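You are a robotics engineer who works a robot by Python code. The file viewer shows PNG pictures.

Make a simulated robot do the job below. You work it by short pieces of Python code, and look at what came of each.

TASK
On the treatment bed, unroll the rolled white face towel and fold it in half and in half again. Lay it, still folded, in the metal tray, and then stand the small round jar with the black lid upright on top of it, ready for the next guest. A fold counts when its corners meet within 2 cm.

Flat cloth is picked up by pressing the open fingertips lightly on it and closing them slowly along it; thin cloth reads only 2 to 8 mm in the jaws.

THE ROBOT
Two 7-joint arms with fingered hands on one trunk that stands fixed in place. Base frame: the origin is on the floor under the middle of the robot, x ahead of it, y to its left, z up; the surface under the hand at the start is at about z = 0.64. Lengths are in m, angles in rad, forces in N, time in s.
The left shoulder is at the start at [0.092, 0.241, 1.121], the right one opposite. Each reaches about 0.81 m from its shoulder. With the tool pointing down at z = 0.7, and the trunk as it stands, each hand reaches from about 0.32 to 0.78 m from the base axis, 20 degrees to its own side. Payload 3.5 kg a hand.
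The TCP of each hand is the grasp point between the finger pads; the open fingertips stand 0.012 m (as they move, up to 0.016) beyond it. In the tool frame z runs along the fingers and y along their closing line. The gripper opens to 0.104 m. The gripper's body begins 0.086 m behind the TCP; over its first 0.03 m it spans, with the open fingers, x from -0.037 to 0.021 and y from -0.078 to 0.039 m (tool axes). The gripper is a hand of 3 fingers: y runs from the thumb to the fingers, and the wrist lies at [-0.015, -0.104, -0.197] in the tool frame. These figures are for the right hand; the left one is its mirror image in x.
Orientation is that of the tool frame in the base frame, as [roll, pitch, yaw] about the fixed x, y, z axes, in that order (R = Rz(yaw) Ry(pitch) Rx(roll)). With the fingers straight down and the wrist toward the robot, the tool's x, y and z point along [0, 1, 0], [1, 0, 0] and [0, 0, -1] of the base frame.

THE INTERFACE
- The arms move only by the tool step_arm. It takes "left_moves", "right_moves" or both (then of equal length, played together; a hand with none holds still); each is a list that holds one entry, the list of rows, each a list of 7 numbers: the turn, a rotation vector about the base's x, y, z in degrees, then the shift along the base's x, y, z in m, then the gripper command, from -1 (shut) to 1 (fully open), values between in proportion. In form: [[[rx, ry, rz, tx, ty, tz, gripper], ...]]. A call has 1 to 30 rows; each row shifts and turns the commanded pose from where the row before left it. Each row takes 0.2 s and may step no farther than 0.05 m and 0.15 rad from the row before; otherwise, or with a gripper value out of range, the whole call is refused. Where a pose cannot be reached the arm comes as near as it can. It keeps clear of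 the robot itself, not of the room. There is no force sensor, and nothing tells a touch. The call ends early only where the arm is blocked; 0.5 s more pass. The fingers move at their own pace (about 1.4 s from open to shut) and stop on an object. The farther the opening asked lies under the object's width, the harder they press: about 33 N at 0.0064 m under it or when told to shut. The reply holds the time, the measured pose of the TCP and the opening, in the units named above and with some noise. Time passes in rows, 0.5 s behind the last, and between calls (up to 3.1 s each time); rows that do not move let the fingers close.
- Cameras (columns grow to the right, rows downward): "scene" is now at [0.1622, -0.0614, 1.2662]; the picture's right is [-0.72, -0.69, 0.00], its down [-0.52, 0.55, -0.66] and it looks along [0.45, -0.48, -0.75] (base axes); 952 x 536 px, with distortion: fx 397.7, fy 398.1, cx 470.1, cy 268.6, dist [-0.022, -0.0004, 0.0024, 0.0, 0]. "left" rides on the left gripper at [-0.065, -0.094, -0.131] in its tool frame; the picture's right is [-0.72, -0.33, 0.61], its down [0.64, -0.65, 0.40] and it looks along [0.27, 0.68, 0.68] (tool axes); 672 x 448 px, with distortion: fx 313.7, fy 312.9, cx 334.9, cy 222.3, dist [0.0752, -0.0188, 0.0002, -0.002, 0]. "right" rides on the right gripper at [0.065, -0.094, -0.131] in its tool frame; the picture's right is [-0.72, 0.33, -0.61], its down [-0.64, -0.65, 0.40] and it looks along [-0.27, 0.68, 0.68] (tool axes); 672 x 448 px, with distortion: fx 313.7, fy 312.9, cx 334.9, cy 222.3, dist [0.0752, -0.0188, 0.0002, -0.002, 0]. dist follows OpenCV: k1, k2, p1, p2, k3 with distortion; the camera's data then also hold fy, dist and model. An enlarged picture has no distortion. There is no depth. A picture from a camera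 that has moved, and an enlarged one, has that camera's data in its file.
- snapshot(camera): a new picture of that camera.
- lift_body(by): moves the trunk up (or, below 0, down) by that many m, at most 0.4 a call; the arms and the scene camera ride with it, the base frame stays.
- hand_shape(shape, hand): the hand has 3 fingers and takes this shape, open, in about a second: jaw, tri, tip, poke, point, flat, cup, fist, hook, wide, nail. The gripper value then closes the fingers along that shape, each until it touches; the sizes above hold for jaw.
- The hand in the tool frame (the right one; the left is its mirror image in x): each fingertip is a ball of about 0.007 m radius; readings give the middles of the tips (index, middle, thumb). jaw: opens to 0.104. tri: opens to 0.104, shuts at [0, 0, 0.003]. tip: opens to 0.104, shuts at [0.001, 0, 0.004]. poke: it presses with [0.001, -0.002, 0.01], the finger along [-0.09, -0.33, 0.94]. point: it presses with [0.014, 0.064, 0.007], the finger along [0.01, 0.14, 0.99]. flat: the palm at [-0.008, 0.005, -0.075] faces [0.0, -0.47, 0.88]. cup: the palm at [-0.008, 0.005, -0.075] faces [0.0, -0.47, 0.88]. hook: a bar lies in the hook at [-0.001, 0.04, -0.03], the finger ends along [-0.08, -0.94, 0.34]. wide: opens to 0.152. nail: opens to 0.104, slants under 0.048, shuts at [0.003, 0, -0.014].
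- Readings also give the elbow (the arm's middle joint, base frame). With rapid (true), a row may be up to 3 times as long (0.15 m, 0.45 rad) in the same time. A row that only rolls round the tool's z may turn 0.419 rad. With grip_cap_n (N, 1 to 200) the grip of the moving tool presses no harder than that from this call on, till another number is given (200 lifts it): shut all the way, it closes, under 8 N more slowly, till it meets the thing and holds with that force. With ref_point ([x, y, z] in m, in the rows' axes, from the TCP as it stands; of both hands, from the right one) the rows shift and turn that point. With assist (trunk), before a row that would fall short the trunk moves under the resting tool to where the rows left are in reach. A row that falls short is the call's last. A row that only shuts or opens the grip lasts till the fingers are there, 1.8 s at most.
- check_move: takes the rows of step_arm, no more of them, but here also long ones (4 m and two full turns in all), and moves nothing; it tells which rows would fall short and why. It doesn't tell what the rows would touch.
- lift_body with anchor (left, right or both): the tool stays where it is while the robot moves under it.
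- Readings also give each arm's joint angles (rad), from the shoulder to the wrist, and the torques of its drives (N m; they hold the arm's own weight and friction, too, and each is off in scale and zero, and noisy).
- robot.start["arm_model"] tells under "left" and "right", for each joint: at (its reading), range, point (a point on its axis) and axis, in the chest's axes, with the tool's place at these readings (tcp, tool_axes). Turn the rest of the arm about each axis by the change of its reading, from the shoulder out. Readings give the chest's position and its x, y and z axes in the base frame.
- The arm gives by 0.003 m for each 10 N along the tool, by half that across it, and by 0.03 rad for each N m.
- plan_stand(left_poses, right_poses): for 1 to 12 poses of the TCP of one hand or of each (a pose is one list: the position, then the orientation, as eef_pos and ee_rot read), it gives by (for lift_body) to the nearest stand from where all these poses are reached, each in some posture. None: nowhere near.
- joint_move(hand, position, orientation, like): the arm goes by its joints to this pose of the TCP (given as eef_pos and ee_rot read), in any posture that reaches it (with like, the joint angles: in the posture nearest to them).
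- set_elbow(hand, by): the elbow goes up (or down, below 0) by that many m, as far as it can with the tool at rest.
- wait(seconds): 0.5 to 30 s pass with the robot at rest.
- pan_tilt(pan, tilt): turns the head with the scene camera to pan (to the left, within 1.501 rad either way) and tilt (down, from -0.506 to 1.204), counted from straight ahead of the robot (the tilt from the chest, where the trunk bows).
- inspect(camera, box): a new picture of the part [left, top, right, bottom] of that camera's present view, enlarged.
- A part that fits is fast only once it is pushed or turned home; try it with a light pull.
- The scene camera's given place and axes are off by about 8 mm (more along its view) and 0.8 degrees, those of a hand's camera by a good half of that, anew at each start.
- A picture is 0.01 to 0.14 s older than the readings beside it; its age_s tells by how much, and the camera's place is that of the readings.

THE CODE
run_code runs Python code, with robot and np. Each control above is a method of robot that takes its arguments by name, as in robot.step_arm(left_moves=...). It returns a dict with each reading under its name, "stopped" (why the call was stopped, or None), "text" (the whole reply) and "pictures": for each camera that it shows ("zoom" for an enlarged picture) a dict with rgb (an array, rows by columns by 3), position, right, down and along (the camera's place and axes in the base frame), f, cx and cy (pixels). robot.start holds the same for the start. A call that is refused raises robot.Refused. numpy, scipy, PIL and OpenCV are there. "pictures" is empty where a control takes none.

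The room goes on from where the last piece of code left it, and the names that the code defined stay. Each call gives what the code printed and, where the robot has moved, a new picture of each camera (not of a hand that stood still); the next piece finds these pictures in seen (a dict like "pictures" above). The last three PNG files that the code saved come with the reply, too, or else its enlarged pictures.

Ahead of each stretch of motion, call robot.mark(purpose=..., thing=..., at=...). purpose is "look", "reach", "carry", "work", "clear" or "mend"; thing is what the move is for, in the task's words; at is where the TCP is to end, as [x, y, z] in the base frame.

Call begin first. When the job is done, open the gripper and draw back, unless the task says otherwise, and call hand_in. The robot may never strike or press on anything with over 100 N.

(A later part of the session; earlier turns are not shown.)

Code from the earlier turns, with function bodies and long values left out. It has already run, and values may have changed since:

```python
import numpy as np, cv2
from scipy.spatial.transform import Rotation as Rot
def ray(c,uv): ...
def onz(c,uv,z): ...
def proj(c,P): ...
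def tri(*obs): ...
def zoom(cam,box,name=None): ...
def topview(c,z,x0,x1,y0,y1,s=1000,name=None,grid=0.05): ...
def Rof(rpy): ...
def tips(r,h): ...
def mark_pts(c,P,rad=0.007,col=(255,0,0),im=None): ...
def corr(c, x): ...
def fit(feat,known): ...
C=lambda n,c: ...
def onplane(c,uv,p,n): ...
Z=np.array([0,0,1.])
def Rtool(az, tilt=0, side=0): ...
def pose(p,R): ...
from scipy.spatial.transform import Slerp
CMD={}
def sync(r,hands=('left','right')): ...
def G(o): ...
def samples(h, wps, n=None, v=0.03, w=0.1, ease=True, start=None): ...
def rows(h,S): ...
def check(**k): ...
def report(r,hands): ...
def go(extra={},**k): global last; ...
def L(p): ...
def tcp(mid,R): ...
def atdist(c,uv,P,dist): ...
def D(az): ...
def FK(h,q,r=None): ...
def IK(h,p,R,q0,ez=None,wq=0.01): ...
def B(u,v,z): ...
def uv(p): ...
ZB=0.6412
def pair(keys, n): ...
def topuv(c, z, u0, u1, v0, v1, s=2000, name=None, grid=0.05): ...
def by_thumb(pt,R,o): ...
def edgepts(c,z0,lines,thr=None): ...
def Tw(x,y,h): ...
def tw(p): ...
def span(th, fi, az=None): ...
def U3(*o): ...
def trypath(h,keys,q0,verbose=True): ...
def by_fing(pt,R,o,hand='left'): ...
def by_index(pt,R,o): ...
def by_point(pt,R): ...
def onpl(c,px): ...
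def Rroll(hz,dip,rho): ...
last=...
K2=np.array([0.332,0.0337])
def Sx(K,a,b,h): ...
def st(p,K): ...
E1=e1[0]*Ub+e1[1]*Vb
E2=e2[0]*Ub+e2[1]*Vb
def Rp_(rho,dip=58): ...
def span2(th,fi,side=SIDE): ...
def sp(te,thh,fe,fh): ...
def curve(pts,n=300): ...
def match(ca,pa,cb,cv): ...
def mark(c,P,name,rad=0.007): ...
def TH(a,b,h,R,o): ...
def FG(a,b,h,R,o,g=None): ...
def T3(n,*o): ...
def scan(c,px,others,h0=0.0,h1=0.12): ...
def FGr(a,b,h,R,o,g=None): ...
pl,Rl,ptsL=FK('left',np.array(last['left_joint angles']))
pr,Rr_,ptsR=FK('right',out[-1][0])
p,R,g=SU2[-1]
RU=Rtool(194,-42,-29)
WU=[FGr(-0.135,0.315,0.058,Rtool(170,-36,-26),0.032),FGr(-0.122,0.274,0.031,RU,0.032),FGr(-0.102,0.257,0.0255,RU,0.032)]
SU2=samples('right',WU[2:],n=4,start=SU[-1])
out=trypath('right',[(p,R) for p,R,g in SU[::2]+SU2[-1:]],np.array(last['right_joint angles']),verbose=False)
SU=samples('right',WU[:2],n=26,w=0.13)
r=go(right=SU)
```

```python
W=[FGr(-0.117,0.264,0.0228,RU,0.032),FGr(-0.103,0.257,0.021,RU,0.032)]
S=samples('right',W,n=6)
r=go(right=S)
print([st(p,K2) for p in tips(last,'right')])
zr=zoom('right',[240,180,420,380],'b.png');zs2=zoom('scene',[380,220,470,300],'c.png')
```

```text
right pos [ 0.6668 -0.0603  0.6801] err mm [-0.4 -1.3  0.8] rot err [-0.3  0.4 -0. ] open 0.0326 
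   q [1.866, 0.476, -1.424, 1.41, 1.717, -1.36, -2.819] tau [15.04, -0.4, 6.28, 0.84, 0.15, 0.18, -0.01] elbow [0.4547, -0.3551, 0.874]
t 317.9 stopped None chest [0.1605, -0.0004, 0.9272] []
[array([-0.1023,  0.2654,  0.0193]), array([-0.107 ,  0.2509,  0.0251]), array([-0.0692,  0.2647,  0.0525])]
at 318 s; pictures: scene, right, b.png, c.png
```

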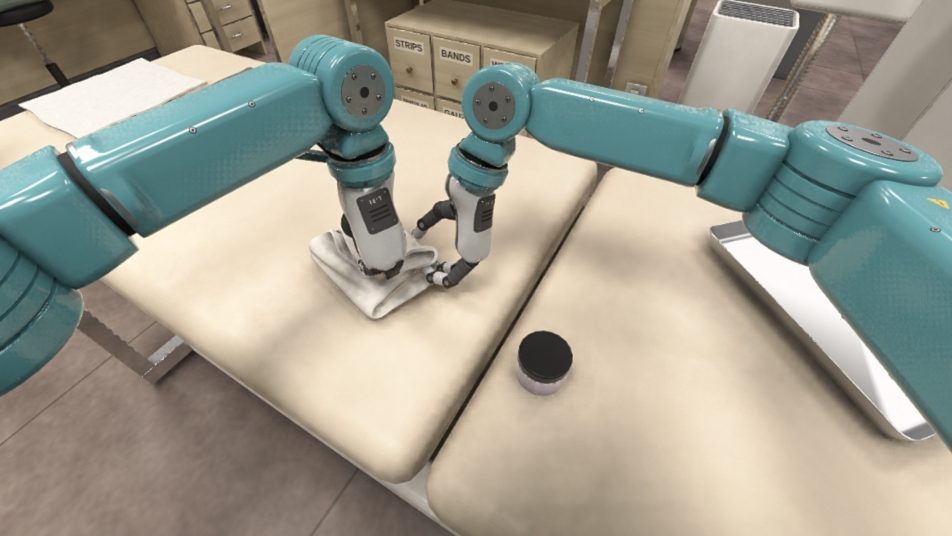

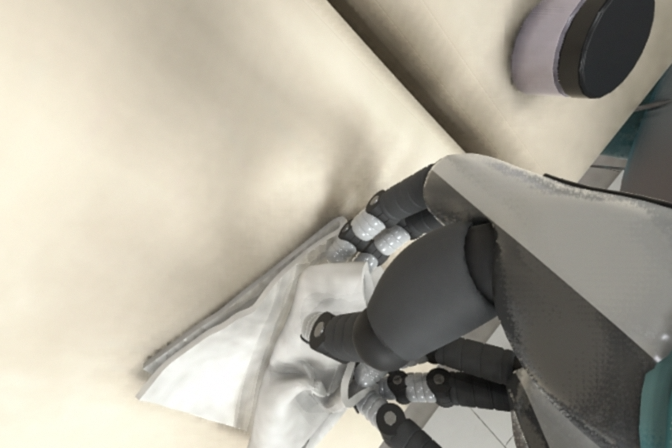

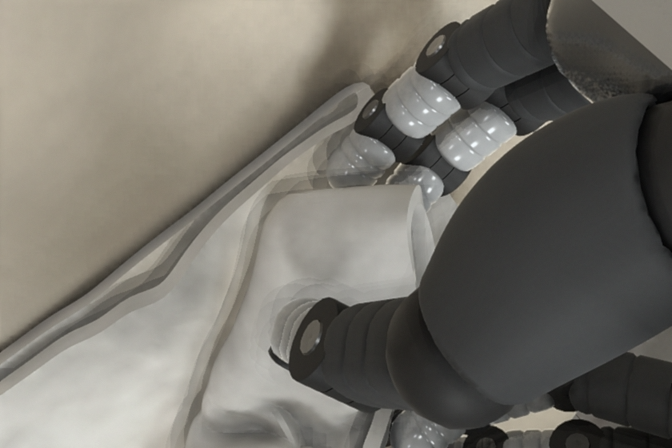

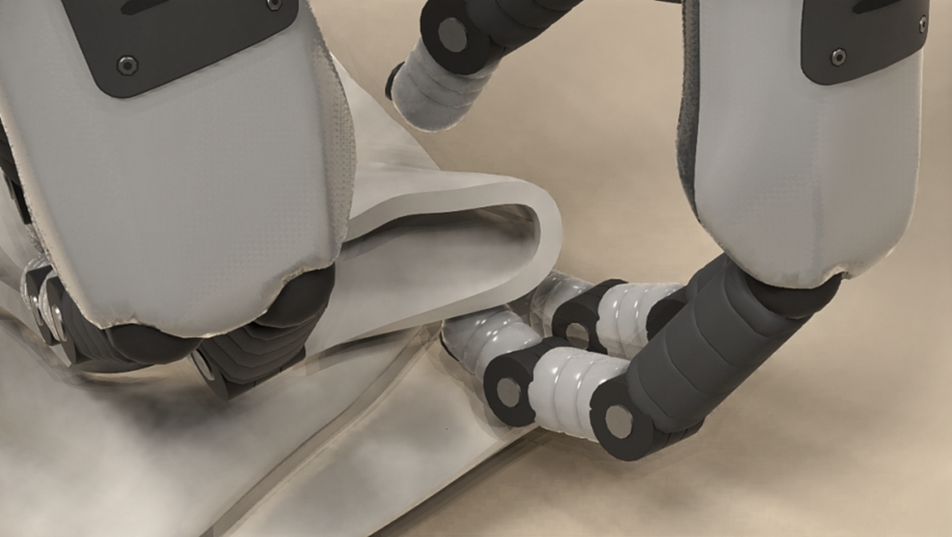

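```python
W=[FGr(-0.098,0.254,0.022,RU,0.024),FGr(-0.096,0.253,0.025,RU,0.008)]
S=samples('right',W,n=5)
S+=[(S[-1][0],RU,-1.0)]*2
r=go(right=S,extra=dict(grip_cap_n=8))
print([st(p,K2) for p in tips(last,'right')])
zr=zoom('right',[240,180,420,380],'b.png');zs2=zoom('scene',[380,220,470,300],'c.png')
```

```text
right pos [ 0.665  -0.0551  0.6735] err mm [ 1.2 -0.1 -1.8] rot err [-0.2  0.2  0.1] open 0.0078 
   q [1.855, 0.471, -1.426, 1.419, 1.705, -1.349, -2.806] tau [15.12, -0.36, 6.21, 0.79, 0.2, 0.12, 0.0] elbow [0.4573, -0.3511, 0.8733]
t 320.1 stopped None chest [0.1604, -0.0004, 0.9272] []
[array([-0.0933,  0.2624,  0.023 ]), array([-0.0976,  0.2468,  0.0272]), array([-0.0813,  0.2593,  0.0367])]
at 320 s; pictures: scene, right, b.png, c.png
```

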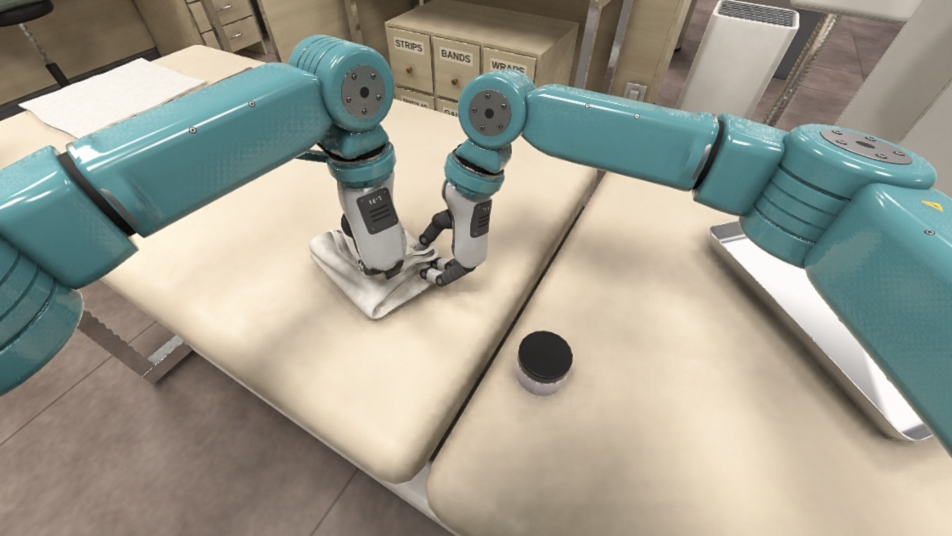

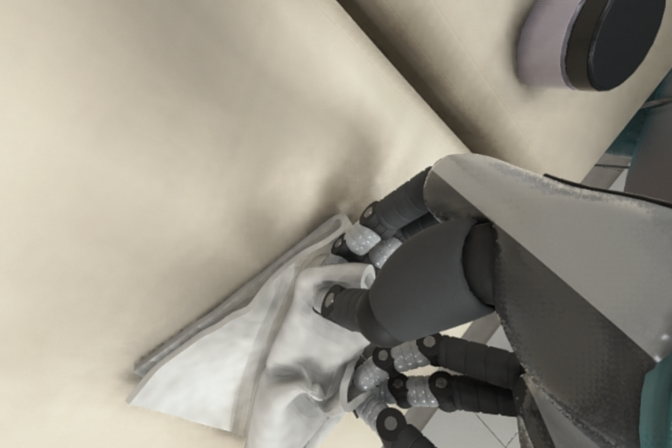

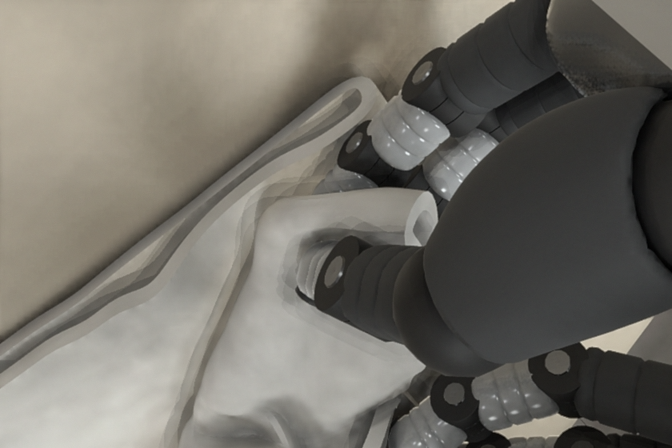

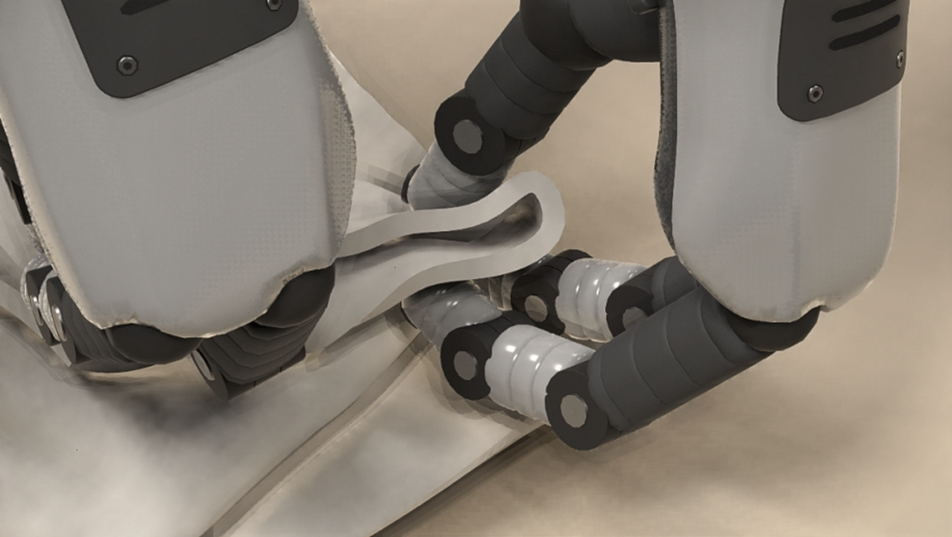

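```python
pL,RL,_=CMD['left']
SL=samples('left',[(pL-0.013*Z,RL,-1.0)],n=3);SL+=[SL[-1]]*9
R2=Rtool(165,-24,-27)
pR,RR0,_=CMD['right']
SR=[(pR,RR0,-1.0)]*2+samples('right',[(tcp(Sx(K2,-0.087,0.274,0.040),Rtool(180,-33,-28)),Rtool(180,-33,-28),-1.0),(tcp(Sx(K2,-0.086,0.290,0.042),R2),R2,-1.0)],n=10)
r=check(left=SL,right=SR)
out=trypath('right',[(p,R) for p,R,g in SR[::3]+SR[-1:]],np.array(last['right_joint angles']))
if 'every row' in r['text']:
    robot.mark(purpose='mend',thing='pleated far edge of the towel flap',at=list(map(float,SR[-1][0])))
    r=go(left=SL,right=SR)
    print([st(p,K2) for p in tips(last,'right')]);print([st(p,K2) for p in tips(last,'left')])
    zl=zoom('left',[230,190,460,440],'a.png');zr=zoom('right',[180,200,440,448],'b.png');zs2=zoom('scene',[340,205,480,310],'c.png')
```

```text
every row is in reach
left fingertips at the last pose, as now bent (base frame): [[0.655, 0.025, 0.678], [0.661, 0.007, 0.677], [0.666, 0.02, 0.683]]
right fingertips at the last pose, as now bent (base frame): [[0.671, -0.088, 0.677], [0.671, -0.072, 0.684], [0.686, -0.087, 0.687]]
    [ 1.85  0.48 -1.43  1.43  1.7  -1.34 -2.8 ] err 0.0000 0.0 elbow [ 0.46 -0.35  0.87] wrist [ 0.642 -0.145  0.879]
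    [ 1.86  0.47 -1.42  1.41  1.72 -1.36 -2.73] err 0.0000 0.0 elbow [ 0.46 -0.35  0.88] wrist [ 0.647 -0.146  0.884]
    [ 1.89  0.45 -1.42  1.34  1.77 -1.41 -2.56] err 0.0000 0.0 elbow [ 0.46 -0.35  0.88] wrist [ 0.66  -0.15   0.893]
    [ 1.9   0.44 -1.41  1.26  1.82 -1.43 -2.41] err 0.0000 0.0 elbow [ 0.46 -0.34  0.88] wrist [ 0.673 -0.16   0.895]
    [ 1.9   0.43 -1.41  1.24  1.84 -1.44 -2.35] err 0.0000 0.0 elbow [ 0.46 -0.34  0.88] wrist [ 0.678 -0.164  0.895]
left pos [0.6572 0.0166 0.6812] err mm [-2.1 -0.3 -2. ] rot err [ 0.1  0.  -0.2] open 0.0 
   q [1.957, 0.03, -1.48, 1.065, 1.55, -1.627, -1.728] tau [14.18, 0.34, 6.03, 0.39, 0.23, -0.13, -0.31] elbow [0.4814, 0.2201, 0.8974]
right pos [ 0.6777 -0.0844  0.6861] err mm [0.3 0.3 0.1] rot err [ 0.1  0.2 -0. ] open 0.0073 
   q [1.902, 0.433, -1.415, 1.234, 1.85, -1.436, -2.353] tau [15.96, 0.45, 5.75, 0.79, 0.19, 0.11, 0.06] elbow [0.4619, -0.3408, 0.8864]
t 322.8 stopped None chest [0.1607, -0.0004, 0.9267] []
[array([-0.0952,  0.2904,  0.0373]), array([-0.0898,  0.2755,  0.0426]), array([-0.0801,  0.2928,  0.0479])]
[array([-0.071 ,  0.1818,  0.0358]), array([-0.0715,  0.1992,  0.036 ]), array([-0.0625,  0.189 ,  0.0415])]
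at 323 s; pictures: scene, right, left, a.png, b.png, c.png
```

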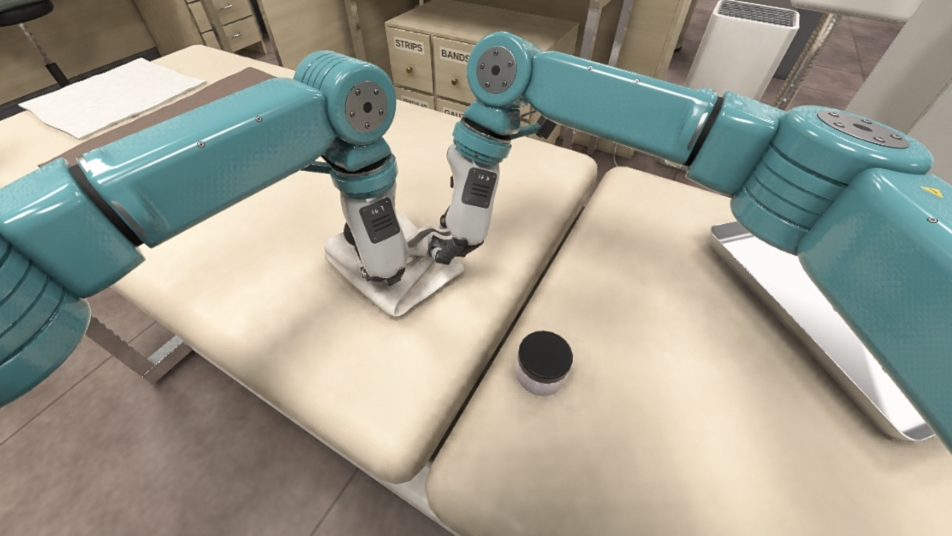

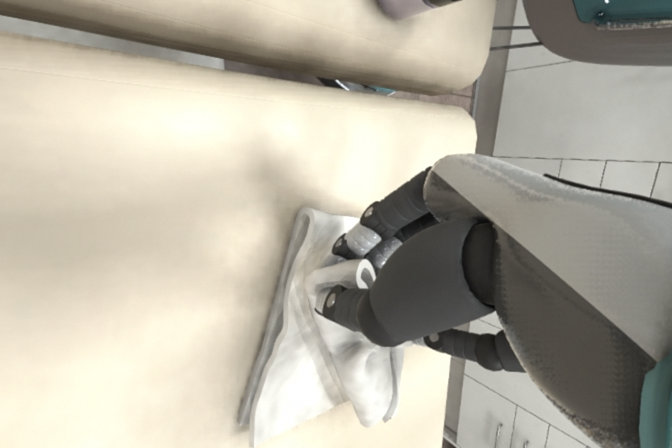

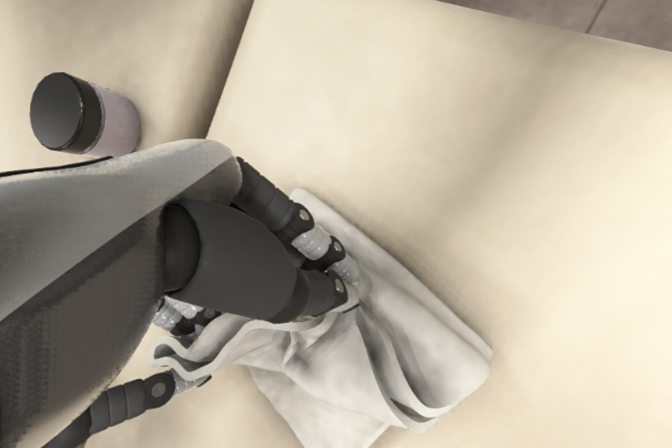

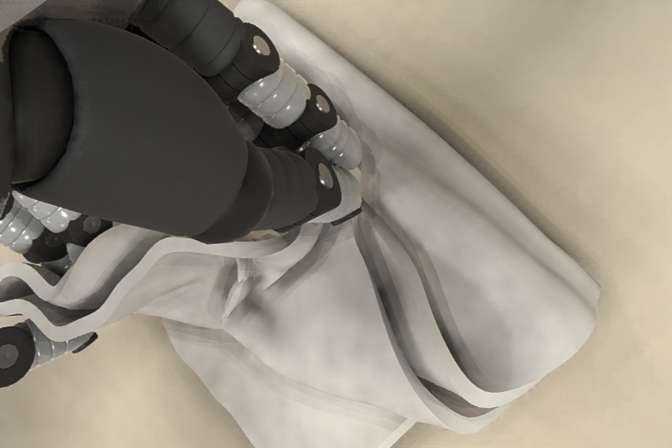

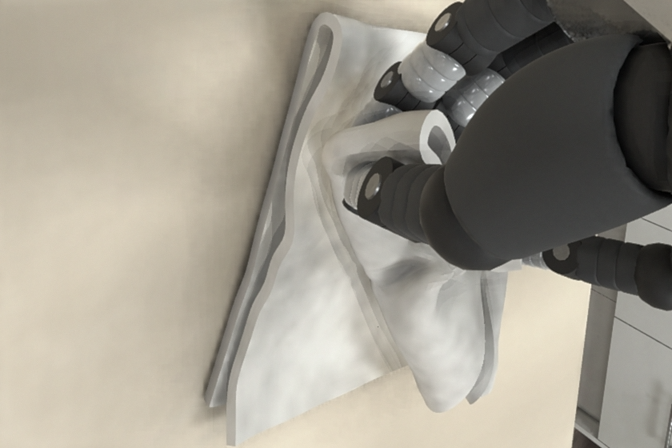

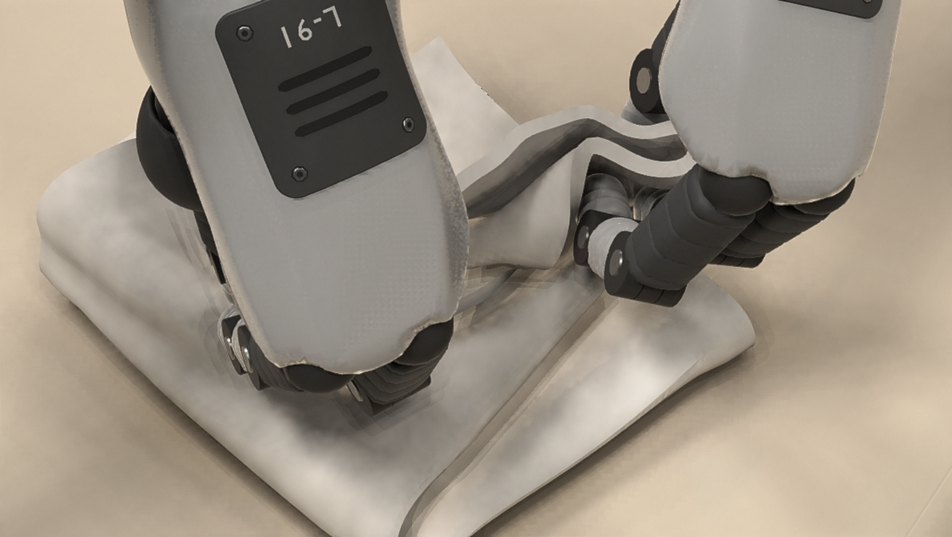

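```python
cS=C('scene',zs2);cR=C('right',zr);cL=C('left',zl)
T3('K3',(cR,(232,444)),(cS,(438,40)))
for n,px,h in [('K1',(212,405),0.003),('Ulow',(322,20),0.008)]: print(n,st(onz(cR,px,ZB+h),K2))
print('Ulow',st(onz(cS,(750,335),ZB+0.008),K2))
T3('side fold3',(cR,(440,408)),(cL,(465,425)))
T3('side fold4',(cR,(478,400)),(cL,(490,398)))
zl2=zoom('left',[290,240,410,370],'a.png');zs3=zoom('scene',[315,215,485,330],'b.png');zs4=zoom('scene',[380,225,450,280],'c.png')
```

```text
K3 [0.0236 0.2847 0.0164] [0.0013, 0.0013]
K1 [0.0202 0.2866 0.003 ]
Ulow [-0.1212  0.3014  0.008 ]
Ulow [-0.1252  0.299   0.008 ]
side fold3 [0.0115 0.2003 0.0383] [0.0008, 0.0008]
side fold4 [0.0055 0.1862 0.0459] [0.0007, 0.0007]
at 323 s; pictures: a.png, b.png, c.png
```

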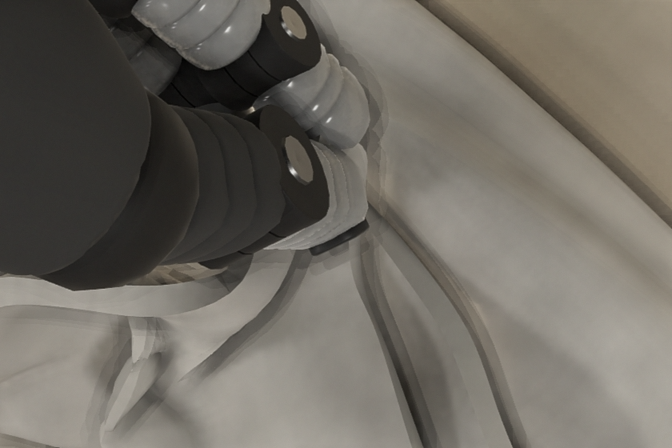

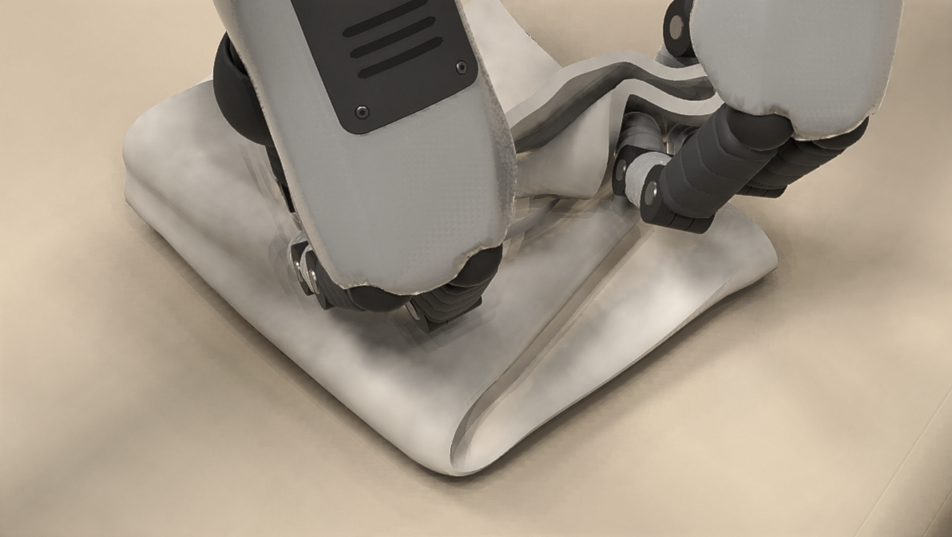

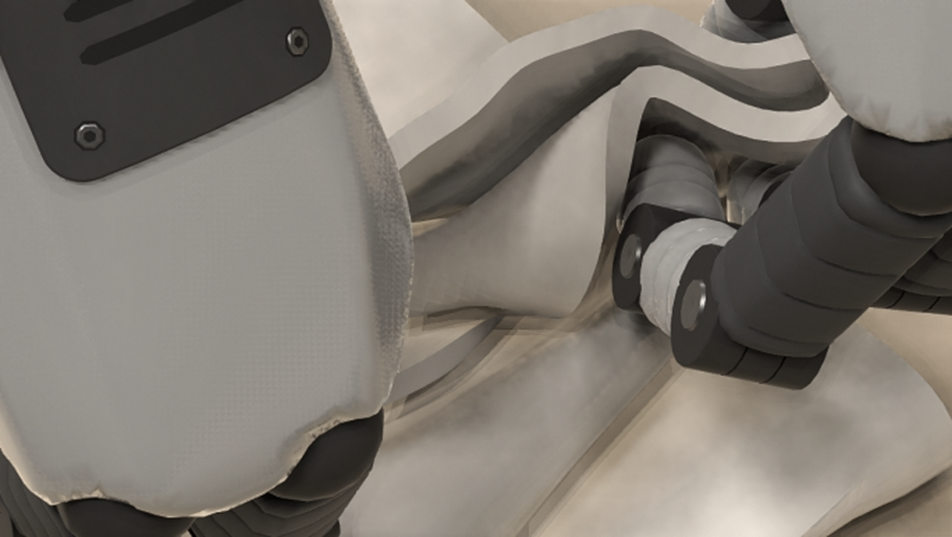

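```python
pL,RL,_=CMD['left']
fpos=pL+RL@np.array([0.0025,0.0065,0.0045])
p1=by_fing(fpos+0.004*Z,RL,0.016)
S=samples('left',[(p1,RL,G(0.016))],n=3,start=(pL,RL,G(0.0)))
S+=samples('left',[(p1-0.014*E1+0.008*Z,RL,G(0.018)),(p1-0.024*E1+0.040*Z,Rtool(-145,-25,0),G(0.022)),(Sx(K2,-0.105,0.150,0.105),Rtool(-75,0,0),G(0.026))],n=17,start=S[-1],w=0.12)
print(max(np.linalg.norm(r_[:3]) for r_ in rows('left',S)))
r=check(left=S)
out=trypath('left',[(p,R) for p,R,g in S[::3]+S[-1:]],np.array(last['left_joint angles']))
if 'every row' in r['text']:
    robot.mark(purpose='mend',thing='turned-back corner of the towel',at=list(map(float,S[-1][0])))
    r=go(left=S)
    zl=zoom('left',[230,190,520,448],'a.png');zr=zoom('right',[180,200,440,448],'b.png');zs2=zoom('scene',[320,205,480,325],'c.png')
```

```text
6.621233300724804
every row is in reach
left fingertips at the last pose, as now bent (base frame): [[0.604, 0.04, 0.741], [0.621, 0.043, 0.741], [0.609, 0.051, 0.741]]
    [ 1.96  0.02 -1.48  1.04  1.55 -1.63 -1.74] err 0.0000 0.0 elbow [0.48 0.22 0.9 ] wrist [ 0.652 -0.002  0.908]
    [ 1.98  0.02 -1.47  1.05  1.56 -1.64 -1.73] err 0.0000 0.0 elbow [0.48 0.22 0.9 ] wrist [ 0.651 -0.003  0.917]
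    [ 2.02  0.02 -1.4   1.    1.66 -1.71 -1.56] err 0.0000 0.0 elbow [0.48 0.22 0.92] wrist [0.658 0.003 0.953]
    [ 1.99  0.12 -1.33  1.12  1.7  -1.61 -1.24] err 0.0000 0.0 elbow [0.48 0.25 0.91] wrist [0.658 0.036 0.959]
    [ 1.94  0.26 -1.28  1.3   1.7  -1.48 -0.89] err 0.0000 0.0 elbow [0.48 0.29 0.9 ] wrist [0.645 0.075 0.959]
    [ 1.88  0.41 -1.24  1.5   1.65 -1.33 -0.54] err 0.0000 0.0 elbow [0.46 0.33 0.88] wrist [0.623 0.114 0.952]
    [ 1.84  0.52 -1.21  1.65  1.57 -1.22 -0.26] err 0.0000 0.0 elbow [0.45 0.37 0.87] wrist [0.602 0.144 0.944]
    [ 1.83  0.53 -1.21  1.67  1.57 -1.21 -0.24] err 0.0000 0.0 elbow [0.45 0.37 0.87] wrist [0.601 0.146 0.944]
left pos [0.6114 0.0422 0.7443] err mm [-1.6  0.8 -1.9] rot err [ 0.2 -0.  -0.2] open 0.0265 
   q [1.857, 0.545, -1.246, 1.672, 1.583, -1.187, -0.236] tau [12.77, 1.04, 7.29, 0.86, 0.27, 0.67, -0.27] elbow [0.4489, 0.3713, 0.8774]
t 327.1 stopped None chest [0.1605, -0.0003, 0.927] []
at 327 s; pictures: scene, left, a.png, b.png, c.png
```

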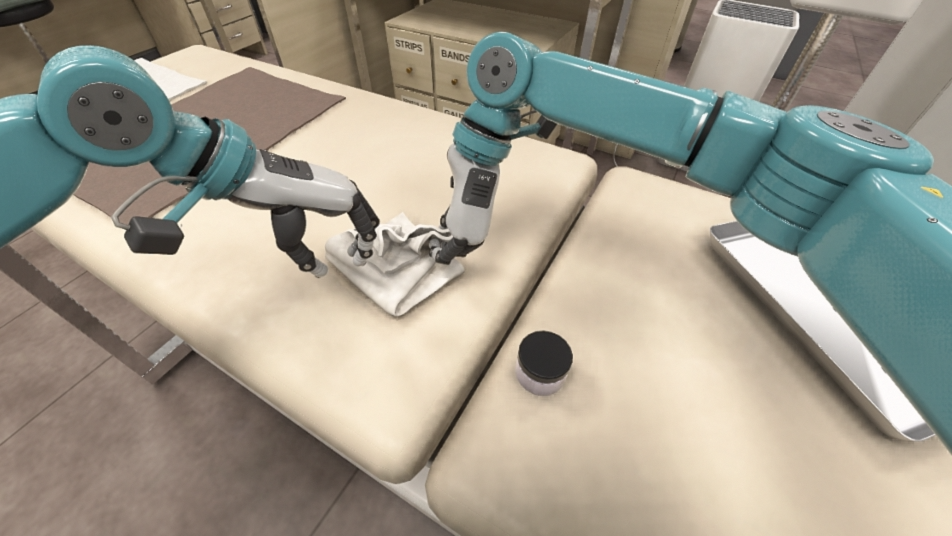

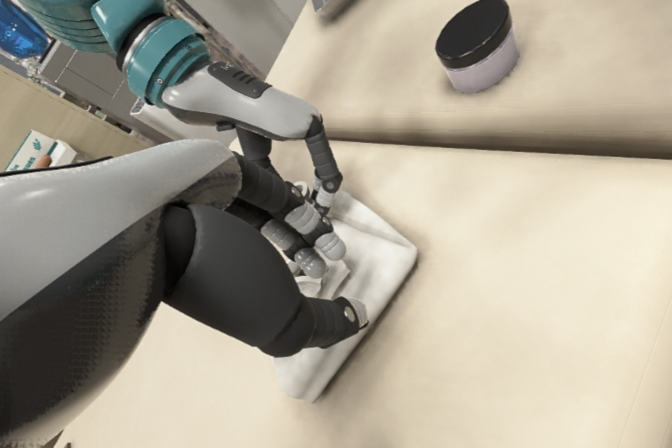

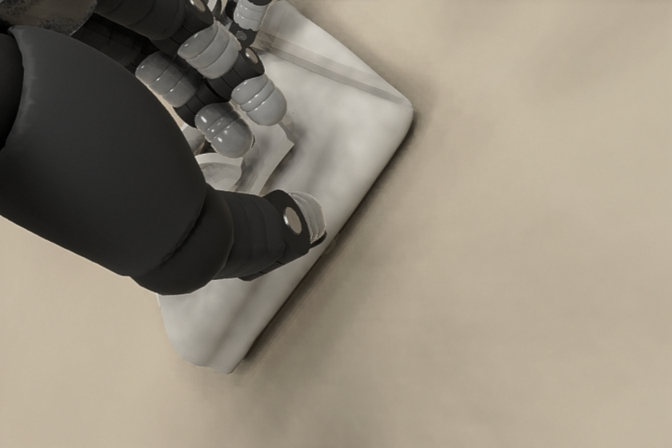

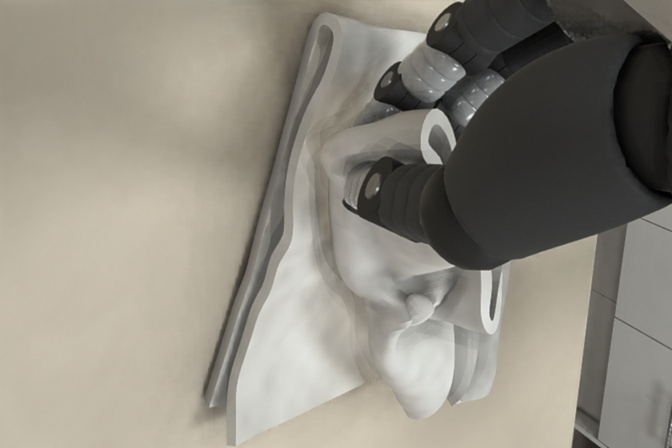

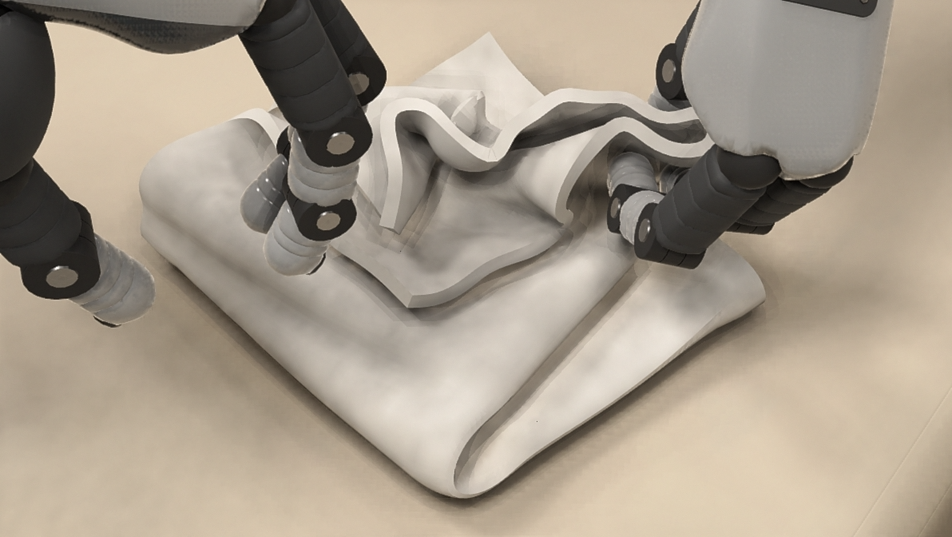

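```python
zl2=zoom('left',[290,240,380,320],'a.png');zs3=zoom('scene',[365,212,425,267],'b.png');zr2=zoom('right',[310,330,400,448],'c.png')
```

```text
at 327 s; pictures: a.png, b.png, c.png
```

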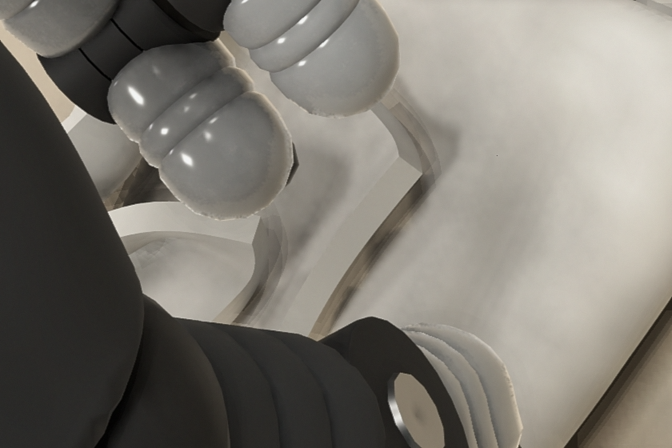

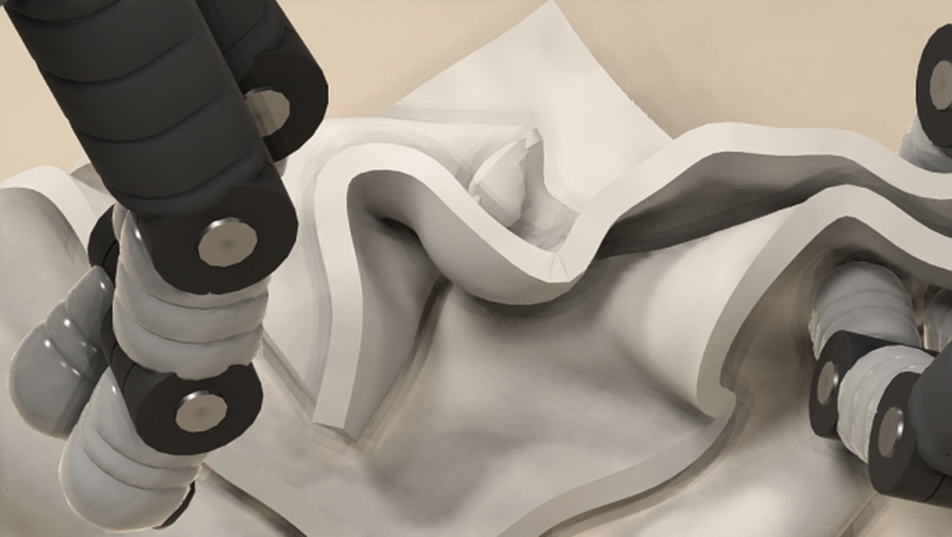

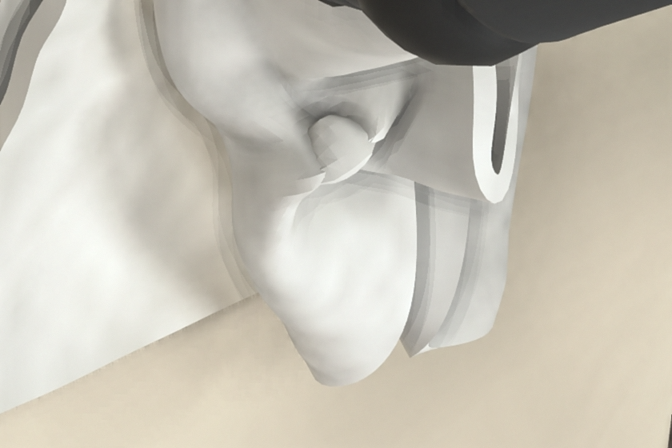

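```python
cs=C('scene',zs3);cr=C('right',zr2);cl=C('left',zl2);cS=C('scene',zs2)
T3('K2',(cl,(410,166)),(cS,(410,301)))
T3('K4',(cl,(256,228)),(cs,(337,428)))
T3('crest',(cr,(497,190)),(cs,(370,160)))
T3('knot',(cr,(340,148)),(cs,(498,185)))
eL=curve([(256,228),(200,220),(150,218),(110,228)])
for px in [(340,370),(343,300),(338,230)]:
    P,er=scan(cs,px,[(cl,eL)],0.03,0.08);print(px,st(P,K2),er,proj(cl,P)[0].round())
for px in [(555,272),(730,138),(715,400),(620,480)]: print(px,[st(onz(cs,px,ZB+h),K2) for h in (0.03,0.04,0.05)])
for px in [(455,290),(500,262),(545,240)]: print('K2 far edge',px,[st(onz(cS,px,ZB+h),K2) for h in (0.026,0.032)])
for n,px,h in [('closed',(468,478),0.012),('crease2 open',(145,205),0.02),('Ulow',(760,292),0.008),('K3',(490,35),0.0145)]: print(n,st(onz(cS,px,ZB+h),K2))
```

```text
K2 [-0.088   0.2014  0.033 ] [0.0007, 0.0007]
K4 [-0.0643  0.2083  0.0394] [0.0004, 0.0004]
crest [-0.0404  0.2285  0.0626] [0.0018, 0.0018]
knot [-0.0377  0.2473  0.0447] [0.001, 0.001]
(340, 370) [-0.0596  0.2121  0.045 ] 0.0001 [199. 220.]
(343, 300) [-0.0522  0.2171  0.0495] 0.0 [136. 222.]
(338, 230) [-0.045  0.221  0.055] 0.0058 [ 72. 225.]
(555, 272) [array([-0.045,  0.251,  0.03 ]), array([-0.0547,  0.2472,  0.04  ]), array([-0.0644,  0.2433,  0.05  ])]
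(730, 138) [array([-0.0349,  0.2862,  0.03  ]), array([-0.0448,  0.2815,  0.04  ]), array([-0.0548,  0.2767,  0.05  ])]
(715, 400) [array([-0.0805,  0.2571,  0.03  ]), array([-0.0893,  0.2531,  0.04  ]), array([-0.0981,  0.2491,  0.05  ])]
(620, 480) [array([-0.0862,  0.2387,  0.03  ]), array([-0.0948,  0.2352,  0.04  ]), array([-0.1035,  0.2316,  0.05  ])]
K2 far edge (455, 290) [array([-0.085 ,  0.2167,  0.026 ]), array([-0.0901,  0.2149,  0.032 ])]
K2 far edge (500, 262) [array([-0.0827,  0.2331,  0.026 ]), array([-0.0879,  0.2311,  0.032 ])]
K2 far edge (545, 240) [array([-0.0827,  0.2488,  0.026 ]), array([-0.0878,  0.2465,  0.032 ])]
closed [-0.1378  0.1906  0.012 ]
crease2 open [0.008  0.1551 0.02  ]
Ulow [-0.1246  0.2994  0.008 ]
K3 [0.0237 0.2862 0.0145]
at 327 s; pictures: none, as the robot has not moved
```

```python
def spheres(h,p,R,o,q=None):
    m=1 if h=='right' else -1;out=[]
    def cap(a,b,ra,rb,n=4):
        for t in np.linspace(0,1,n): out.append((*(np.array(a)*(1-t)+np.array(b)*t),ra*(1-t)+rb*t))
    for x in (0.006,-0.011):
        x2=x*1.5
        cap((m*x,o/2+0.007,0.004),(m*x,o/2+0.02,-0.014),0.007,0.009,3);cap((m*x,o/2+0.02,-0.014),(m*x2,o/2+0.031,-0.037),0.009,0.009,3);cap((m*x2,o/2+0.031,-0.037),(m*x2,0.03,-0.088),0.009,0.012,4)
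    cap((0,-o/2-0.007,0.003),(0,-o/2-0.02,-0.017),0.007,0.010,3);cap((0,-o/2-0.02,-0.017),(0,-o/2-0.031,-0.045),0.01,0.013,3);cap((0,-o/2-0.031,-0.045),(0,-0.035,-0.10),0.014,0.018,4)
    cap((-m*0.003,0.015,-0.10),(-m*0.012,-0.05,-0.14),0.027,0.03,5);cap((-m*0.012,-0.06,-0.15),(-m*0.015,-0.104,-0.197),0.04,0.04,3)
    cap((m*0.065,-0.094,-0.131),(m*0.02,-0.09,-0.17),0.024,0.012,3)
    A=np.array(out);A[:,:3]=p+A[:,:3]@R.T
    if q is not None:
        pts=FK(h,q)[2];ex=[(*(pts[3]*(1-t)+pts[5]*t),0.045+0.015*(t>0.99)) for t in np.linspace(0,1,7)];A=np.vstack([A,ex])
    return A
def gap(A,B_): return float((np.linalg.norm(A[:,None,:3]-B_[None,:,:3],axis=2)-A[:,None,3]-B_[None,:,3]).min())
def SV(v): return v[0]*E1+v[1]*E2+v[2]*Z
JAR=np.array([[0.477,-0.154,0.655,0.045]])
AR=spheres('right',CMD['right'][0],CMD['right'][1],0.007,np.array(last['right_joint angles']))
nrm=SV([0,-0.73,0.68]);inw=SV([0.9,0.27,0.3]);inw/=np.linalg.norm(inw)
cP=Sx(K2,-0.051,0.213,0.043);qL=np.array(last['left_joint angles']);res=[]
for az in range(0,111,15):
  for tl in (10,20,30,40,50):
    for sd in (0,-15,-30,-45):
        R=Rtool(az,tl,sd);p=tcp(cP,R);q=qL.copy()
        for s in np.linspace(0,1,7)[1:]:
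            q,e,el=IK('left',CMD['left'][0]+(p-CMD['left'][0])*s,Slerp([0,1],Rot.from_matrix([CMD['left'][1],R]))(s).as_matrix(),q)
        ea=np.degrees(Rot.from_matrix(FK('left',q)[1]@R.T).magnitude())
        if e>0.001 or ea>1: continue
        A=spheres('left',p,R,0.024,q);low=(A[3:,2]-A[3:,3]).min()-ZB
        res.append((round(np.degrees(np.arccos(R[:,1]@nrm))),az,tl,sd,round(gap(A,AR),3),round(gap(A,JAR),3),round(low,3),round(np.degrees(np.arccos(R[:,2]@inw))),np.round(q,2).tolist()))
for x in sorted([x for x in res if x[4]>0.004 and x[5]>0.01])[:25]: print(x)
```

```text
(44, 45, 50, -45, 0.046, 0.032, np.float64(-0.042), 46, [0.84, 0.01, -0.97, 1.63, -1.25, -1.19, 1.81])
(48, 45, 40, -45, 0.043, 0.053, np.float64(-0.036), 53, [0.89, 0.03, -0.97, 1.7, -1.02, -1.28, 1.78])
(48, 45, 40, -30, 0.013, 0.031, np.float64(0.01), 59, [1.17, -0.01, -1.2, 1.58, -0.78, -1.7, 1.73])
(53, 30, 50, -45, 0.053, 0.06, np.float64(-0.063), 51, [0.59, -0.06, -0.6, 1.77, -1.18, -0.57, 1.57])
(53, 30, 50, -30, 0.049, 0.038, np.float64(-0.029), 52, [0.95, 0.1, -1.05, 1.72, -1.01, -1.26, 1.6])
(53, 30, 50, -15, 0.033, 0.023, np.float64(0.013), 57, [1.2, 0.02, -1.29, 1.57, -0.83, -1.66, 1.57])
(53, 45, 30, -45, 0.034, 0.073, np.float64(-0.026), 59, [0.96, 0.05, -0.98, 1.76, -0.8, -1.39, 1.79])
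(55, 60, 10, -45, 0.015, 0.082, np.float64(0.011), 65, [1.16, -0.03, -1.03, 1.67, -0.5, -1.77, 2.07])
(58, 30, 40, -45, 0.052, 0.077, np.float64(-0.056), 58, [0.71, 0.04, -0.72, 1.83, -0.86, -0.83, 1.51])
(58, 30, 40, -30, 0.044, 0.06, np.float64(-0.013), 61, [1.05, 0.13, -1.08, 1.78, -0.74, -1.39, 1.59])
(58, 30, 40, -15, 0.017, 0.05, np.float64(0.024), 66, [1.29, 0.04, -1.29, 1.63, -0.57, -1.74, 1.58])
(59, 45, 20, -45, 0.034, 0.094, np.float64(-0.013), 65, [1.04, 0.08, -0.98, 1.8, -0.58, -1.49, 1.84])
(61, 15, 50, -45, 0.056, 0.1, np.float64(-0.064), 60, [0.55, -0.08, -0.39, 1.8, -0.19, -0.25, 0.61])
(61, 15, 50, -30, 0.056, 0.068, np.float64(-0.054), 57, [0.73, 0.1, -0.74, 1.83, -0.88, -0.75, 1.33])
(61, 15, 50, -15, 0.053, 0.04, np.float64(-0.013), 57, [1.05, 0.16, -1.13, 1.77, -0.84, -1.3, 1.44])
(61, 15, 50, 0, 0.035, 0.025, np.float64(0.022), 59, [1.27, 0.06, -1.35, 1.61, -0.73, -1.67, 1.43])
(63, 30, 30, -45, 0.05, 0.099, np.float64(-0.04), 65, [0.85, 0.13, -0.81, 1.88, -0.61, -1.05, 1.56])
(63, 30, 30, -30, 0.035, 0.087, np.float64(0.009), 69, [1.16, 0.16, -1.1, 1.82, -0.48, -1.5, 1.63])
(65, 45, 10, -45, 0.042, 0.119, np.float64(0.003), 71, [1.12, 0.12, -0.98, 1.83, -0.35, -1.56, 1.93])
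(65, 45, 10, -30, 0.014, 0.123, np.float64(0.033), 81, [1.39, 0.09, -1.14, 1.69, -0.06, -1.81, 1.94])
(67, 15, 40, -45, 0.055, 0.113, np.float64(-0.06), 67, [0.65, 0.04, -0.5, 1.87, -0.29, -0.52, 0.96])
(67, 15, 40, -30, 0.055, 0.085, np.float64(-0.03), 66, [0.91, 0.21, -0.88, 1.89, -0.58, -1.01, 1.37])
(67, 15, 40, -15, 0.048, 0.061, np.float64(0.013), 66, [1.18, 0.19, -1.17, 1.81, -0.54, -1.44, 1.43])
(67, 15, 40, 0, 0.027, 0.045, np.float64(0.024), 68, [1.39, 0.07, -1.37, 1.65, -0.43, -1.75, 1.44])
(69, 0, 50, -45, 0.059, 0.144, np.float64(-0.047), 70, [0.73, 0.24, -0.53, 1.74, 0.48, -0.18, 0.35])
at 327 s; pictures: none, as the robot has not moved
```

```python
RK=Rtool(28,45,-11)
WK=[TH(-0.112,0.215,0.066,Rtool(15,38,-9),0.040),TH(-0.082,0.223,0.0435,RK,0.040),TH(-0.051,0.218,0.0365,RK,0.038)]
SK=samples('left',WK[:2],n=20,w=0.12)
SK2=samples('left',WK[2:],n=5,start=SK[-1])
print(max(np.linalg.norm(r_[:3]) for r_ in rows('left',SK)))
r=check(left=SK+SK2)
def clear(h,S,other,q0):
    q=np.array(q0);g=[];j=[];lo=[]
    for p,R,gg in S:
        q,e,el=IK(h,p,R,q);A=spheres(h,p,R,(gg+1)*0.052,q);g.append(gap(A,other));j.append(gap(A,JAR));lo.append((A[29:,2]-A[29:,3]).min()-ZB)
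    print('gap other %.3f jar %.3f low %.3f'%(min(g),min(j),min(lo)),'q end',np.round(q,2),'err %.4f'%e);return q
clear('left',SK+SK2,AR,last['left_joint angles'])
```

```text
6.545448475291848
every row is in reach
left fingertips at the last pose, as now bent (base frame): [[0.716, 0.007, 0.709], [0.71, 0.022, 0.706], [0.688, -0.001, 0.68]]
gap other 0.003 jar 0.040 low 0.058 q end [ 1.45  0.05 -1.44  1.55 -0.46 -1.79  1.66] err 0.0000
at 327 s; pictures: scene
```

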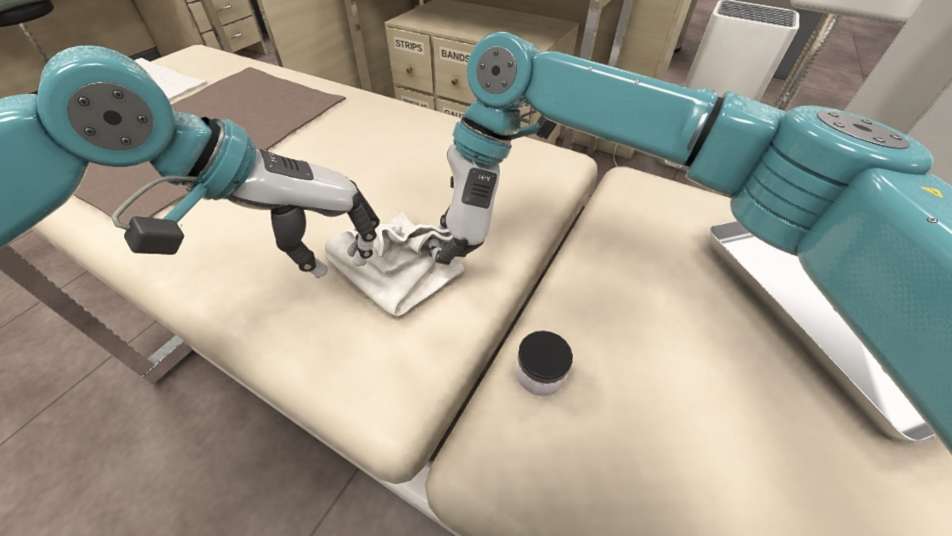

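```python
def clear(h,S,other,q0,v=False):
    q=np.array(q0);g=[];j=[];lo=[];w=[]
    for k,(p,R,gg) in enumerate(S):
        q,e,el=IK(h,p,R,q);A=spheres(h,p,R,(gg+1)*0.052,q);O_=other[k] if isinstance(other,list) else other
        Dm=np.linalg.norm(A[:,None,:3]-O_[None,:,:3],axis=2)-A[:,None,3]-O_[None,:,3];g.append(Dm.min());w.append(np.unravel_index(Dm.argmin(),Dm.shape))
        j.append(gap(A,JAR));lo.append((A[29:,2]-A[29:,3]).min()-ZB)
    k=int(np.argmin(g));print('gap other %.3f at row %d spheres %s jar %.3f low %.3f'%(min(g),k,tuple(map(int,w[k])),min(j),min(lo)),'q end',np.round(q,2),'err %.4f'%e);return q
for az,tl,sd in [(28,45,-11),(22,45,-11),(22,45,-16),(26,45,-18),(18,45,-10)]:
    RK=Rtool(az,tl,sd)
    WK=[TH(-0.108,0.205,0.066,Rtool(az-14,38,sd),0.040),TH(-0.080,0.219,0.0435,RK,0.040),TH(-0.051,0.218,0.0365,RK,0.038)]
    SK=samples('left',WK[:2],n=20,w=0.12);SK2=samples('left',WK[2:],n=5,start=SK[-1])
    print(az,tl,sd,end=' ');clear('left',SK+SK2,AR,last['left_joint angles'])
```

```text
28 45 -11 gap other 0.003 at row 24 spheres (38, 9) jar 0.043 low 0.058 q end [ 1.42  0.04 -1.4   1.55 -0.51 -1.77  1.63] err 0.0000
22 45 -11 gap other 0.015 at row 24 spheres (38, 30) jar 0.044 low 0.048 q end [ 1.38  0.11 -1.36  1.63 -0.53 -1.66  1.58] err 0.0000
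22 45 -16 gap other 0.023 at row 24 spheres (38, 19) jar 0.048 low 0.032 q end [ 1.3   0.15 -1.3   1.69 -0.59 -1.55  1.58] err 0.0000
26 45 -18 gap other 0.018 at row 24 spheres (38, 30) jar 0.048 low 0.032 q end [ 1.3   0.12 -1.3   1.66 -0.61 -1.59  1.61] err 0.0000
18 45 -10 gap other 0.021 at row 24 spheres (38, 30) jar 0.045 low 0.045 q end [ 1.36  0.14 -1.34  1.67 -0.53 -1.6   1.54] err 0.0000
at 327 s; pictures: none, as the robot has not moved
```

```python
RK=Rtool(24,45,-17)
WK=[TH(-0.108,0.205,0.066,Rtool(10,38,-15),0.040),TH(-0.078,0.221,0.0435,RK,0.040)]
SK=samples('left',WK,n=19,w=0.12)
print(max(np.linalg.norm(r_[:3]) for r_ in rows('left',SK)))
r=check(left=SK)
if 'every row' in r['text']:
    robot.mark(purpose='mend',thing='turned-back corner of the towel',at=list(map(float,TH(-0.051,0.218,0.0365,RK,0.038)[0])))
    r=go(left=SK)
    print([st(p,K2) for p in tips(last,'left')])
    zl=zoom('left',[260,210,440,400],'a.png');zr=zoom('right',[250,280,450,448],'b.png');zs2=zoom('scene',[340,195,460,295],'c.png')
```

```text
6.580509546978178
every row is in reach
left fingertips at the last pose, as now bent (base frame): [[0.693, -0.008, 0.717], [0.689, 0.008, 0.713], [0.664, -0.013, 0.688]]
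left pos [ 0.6757 -0.0076  0.7049] err mm [-2.3  0.6 -0.9] rot err [ 0.  -0.2 -0.1] open 0.0397 
   q [1.349, 0.129, -1.389, 1.745, -0.569, -1.691, 1.623] tau [10.96, -2.18, 5.51, 2.69, -0.74, 0.12, -0.23] elbow [0.4174, 0.2513, 0.7303]
t 331.2 stopped None chest [0.1602, -0.0005, 0.9276] []
[array([-0.0413,  0.2224,  0.0816]), array([-0.0387,  0.2066,  0.0788]), array([-0.0801,  0.22  ,  0.0432])]
at 331 s; pictures: scene, left, a.png, b.png, c.png
```

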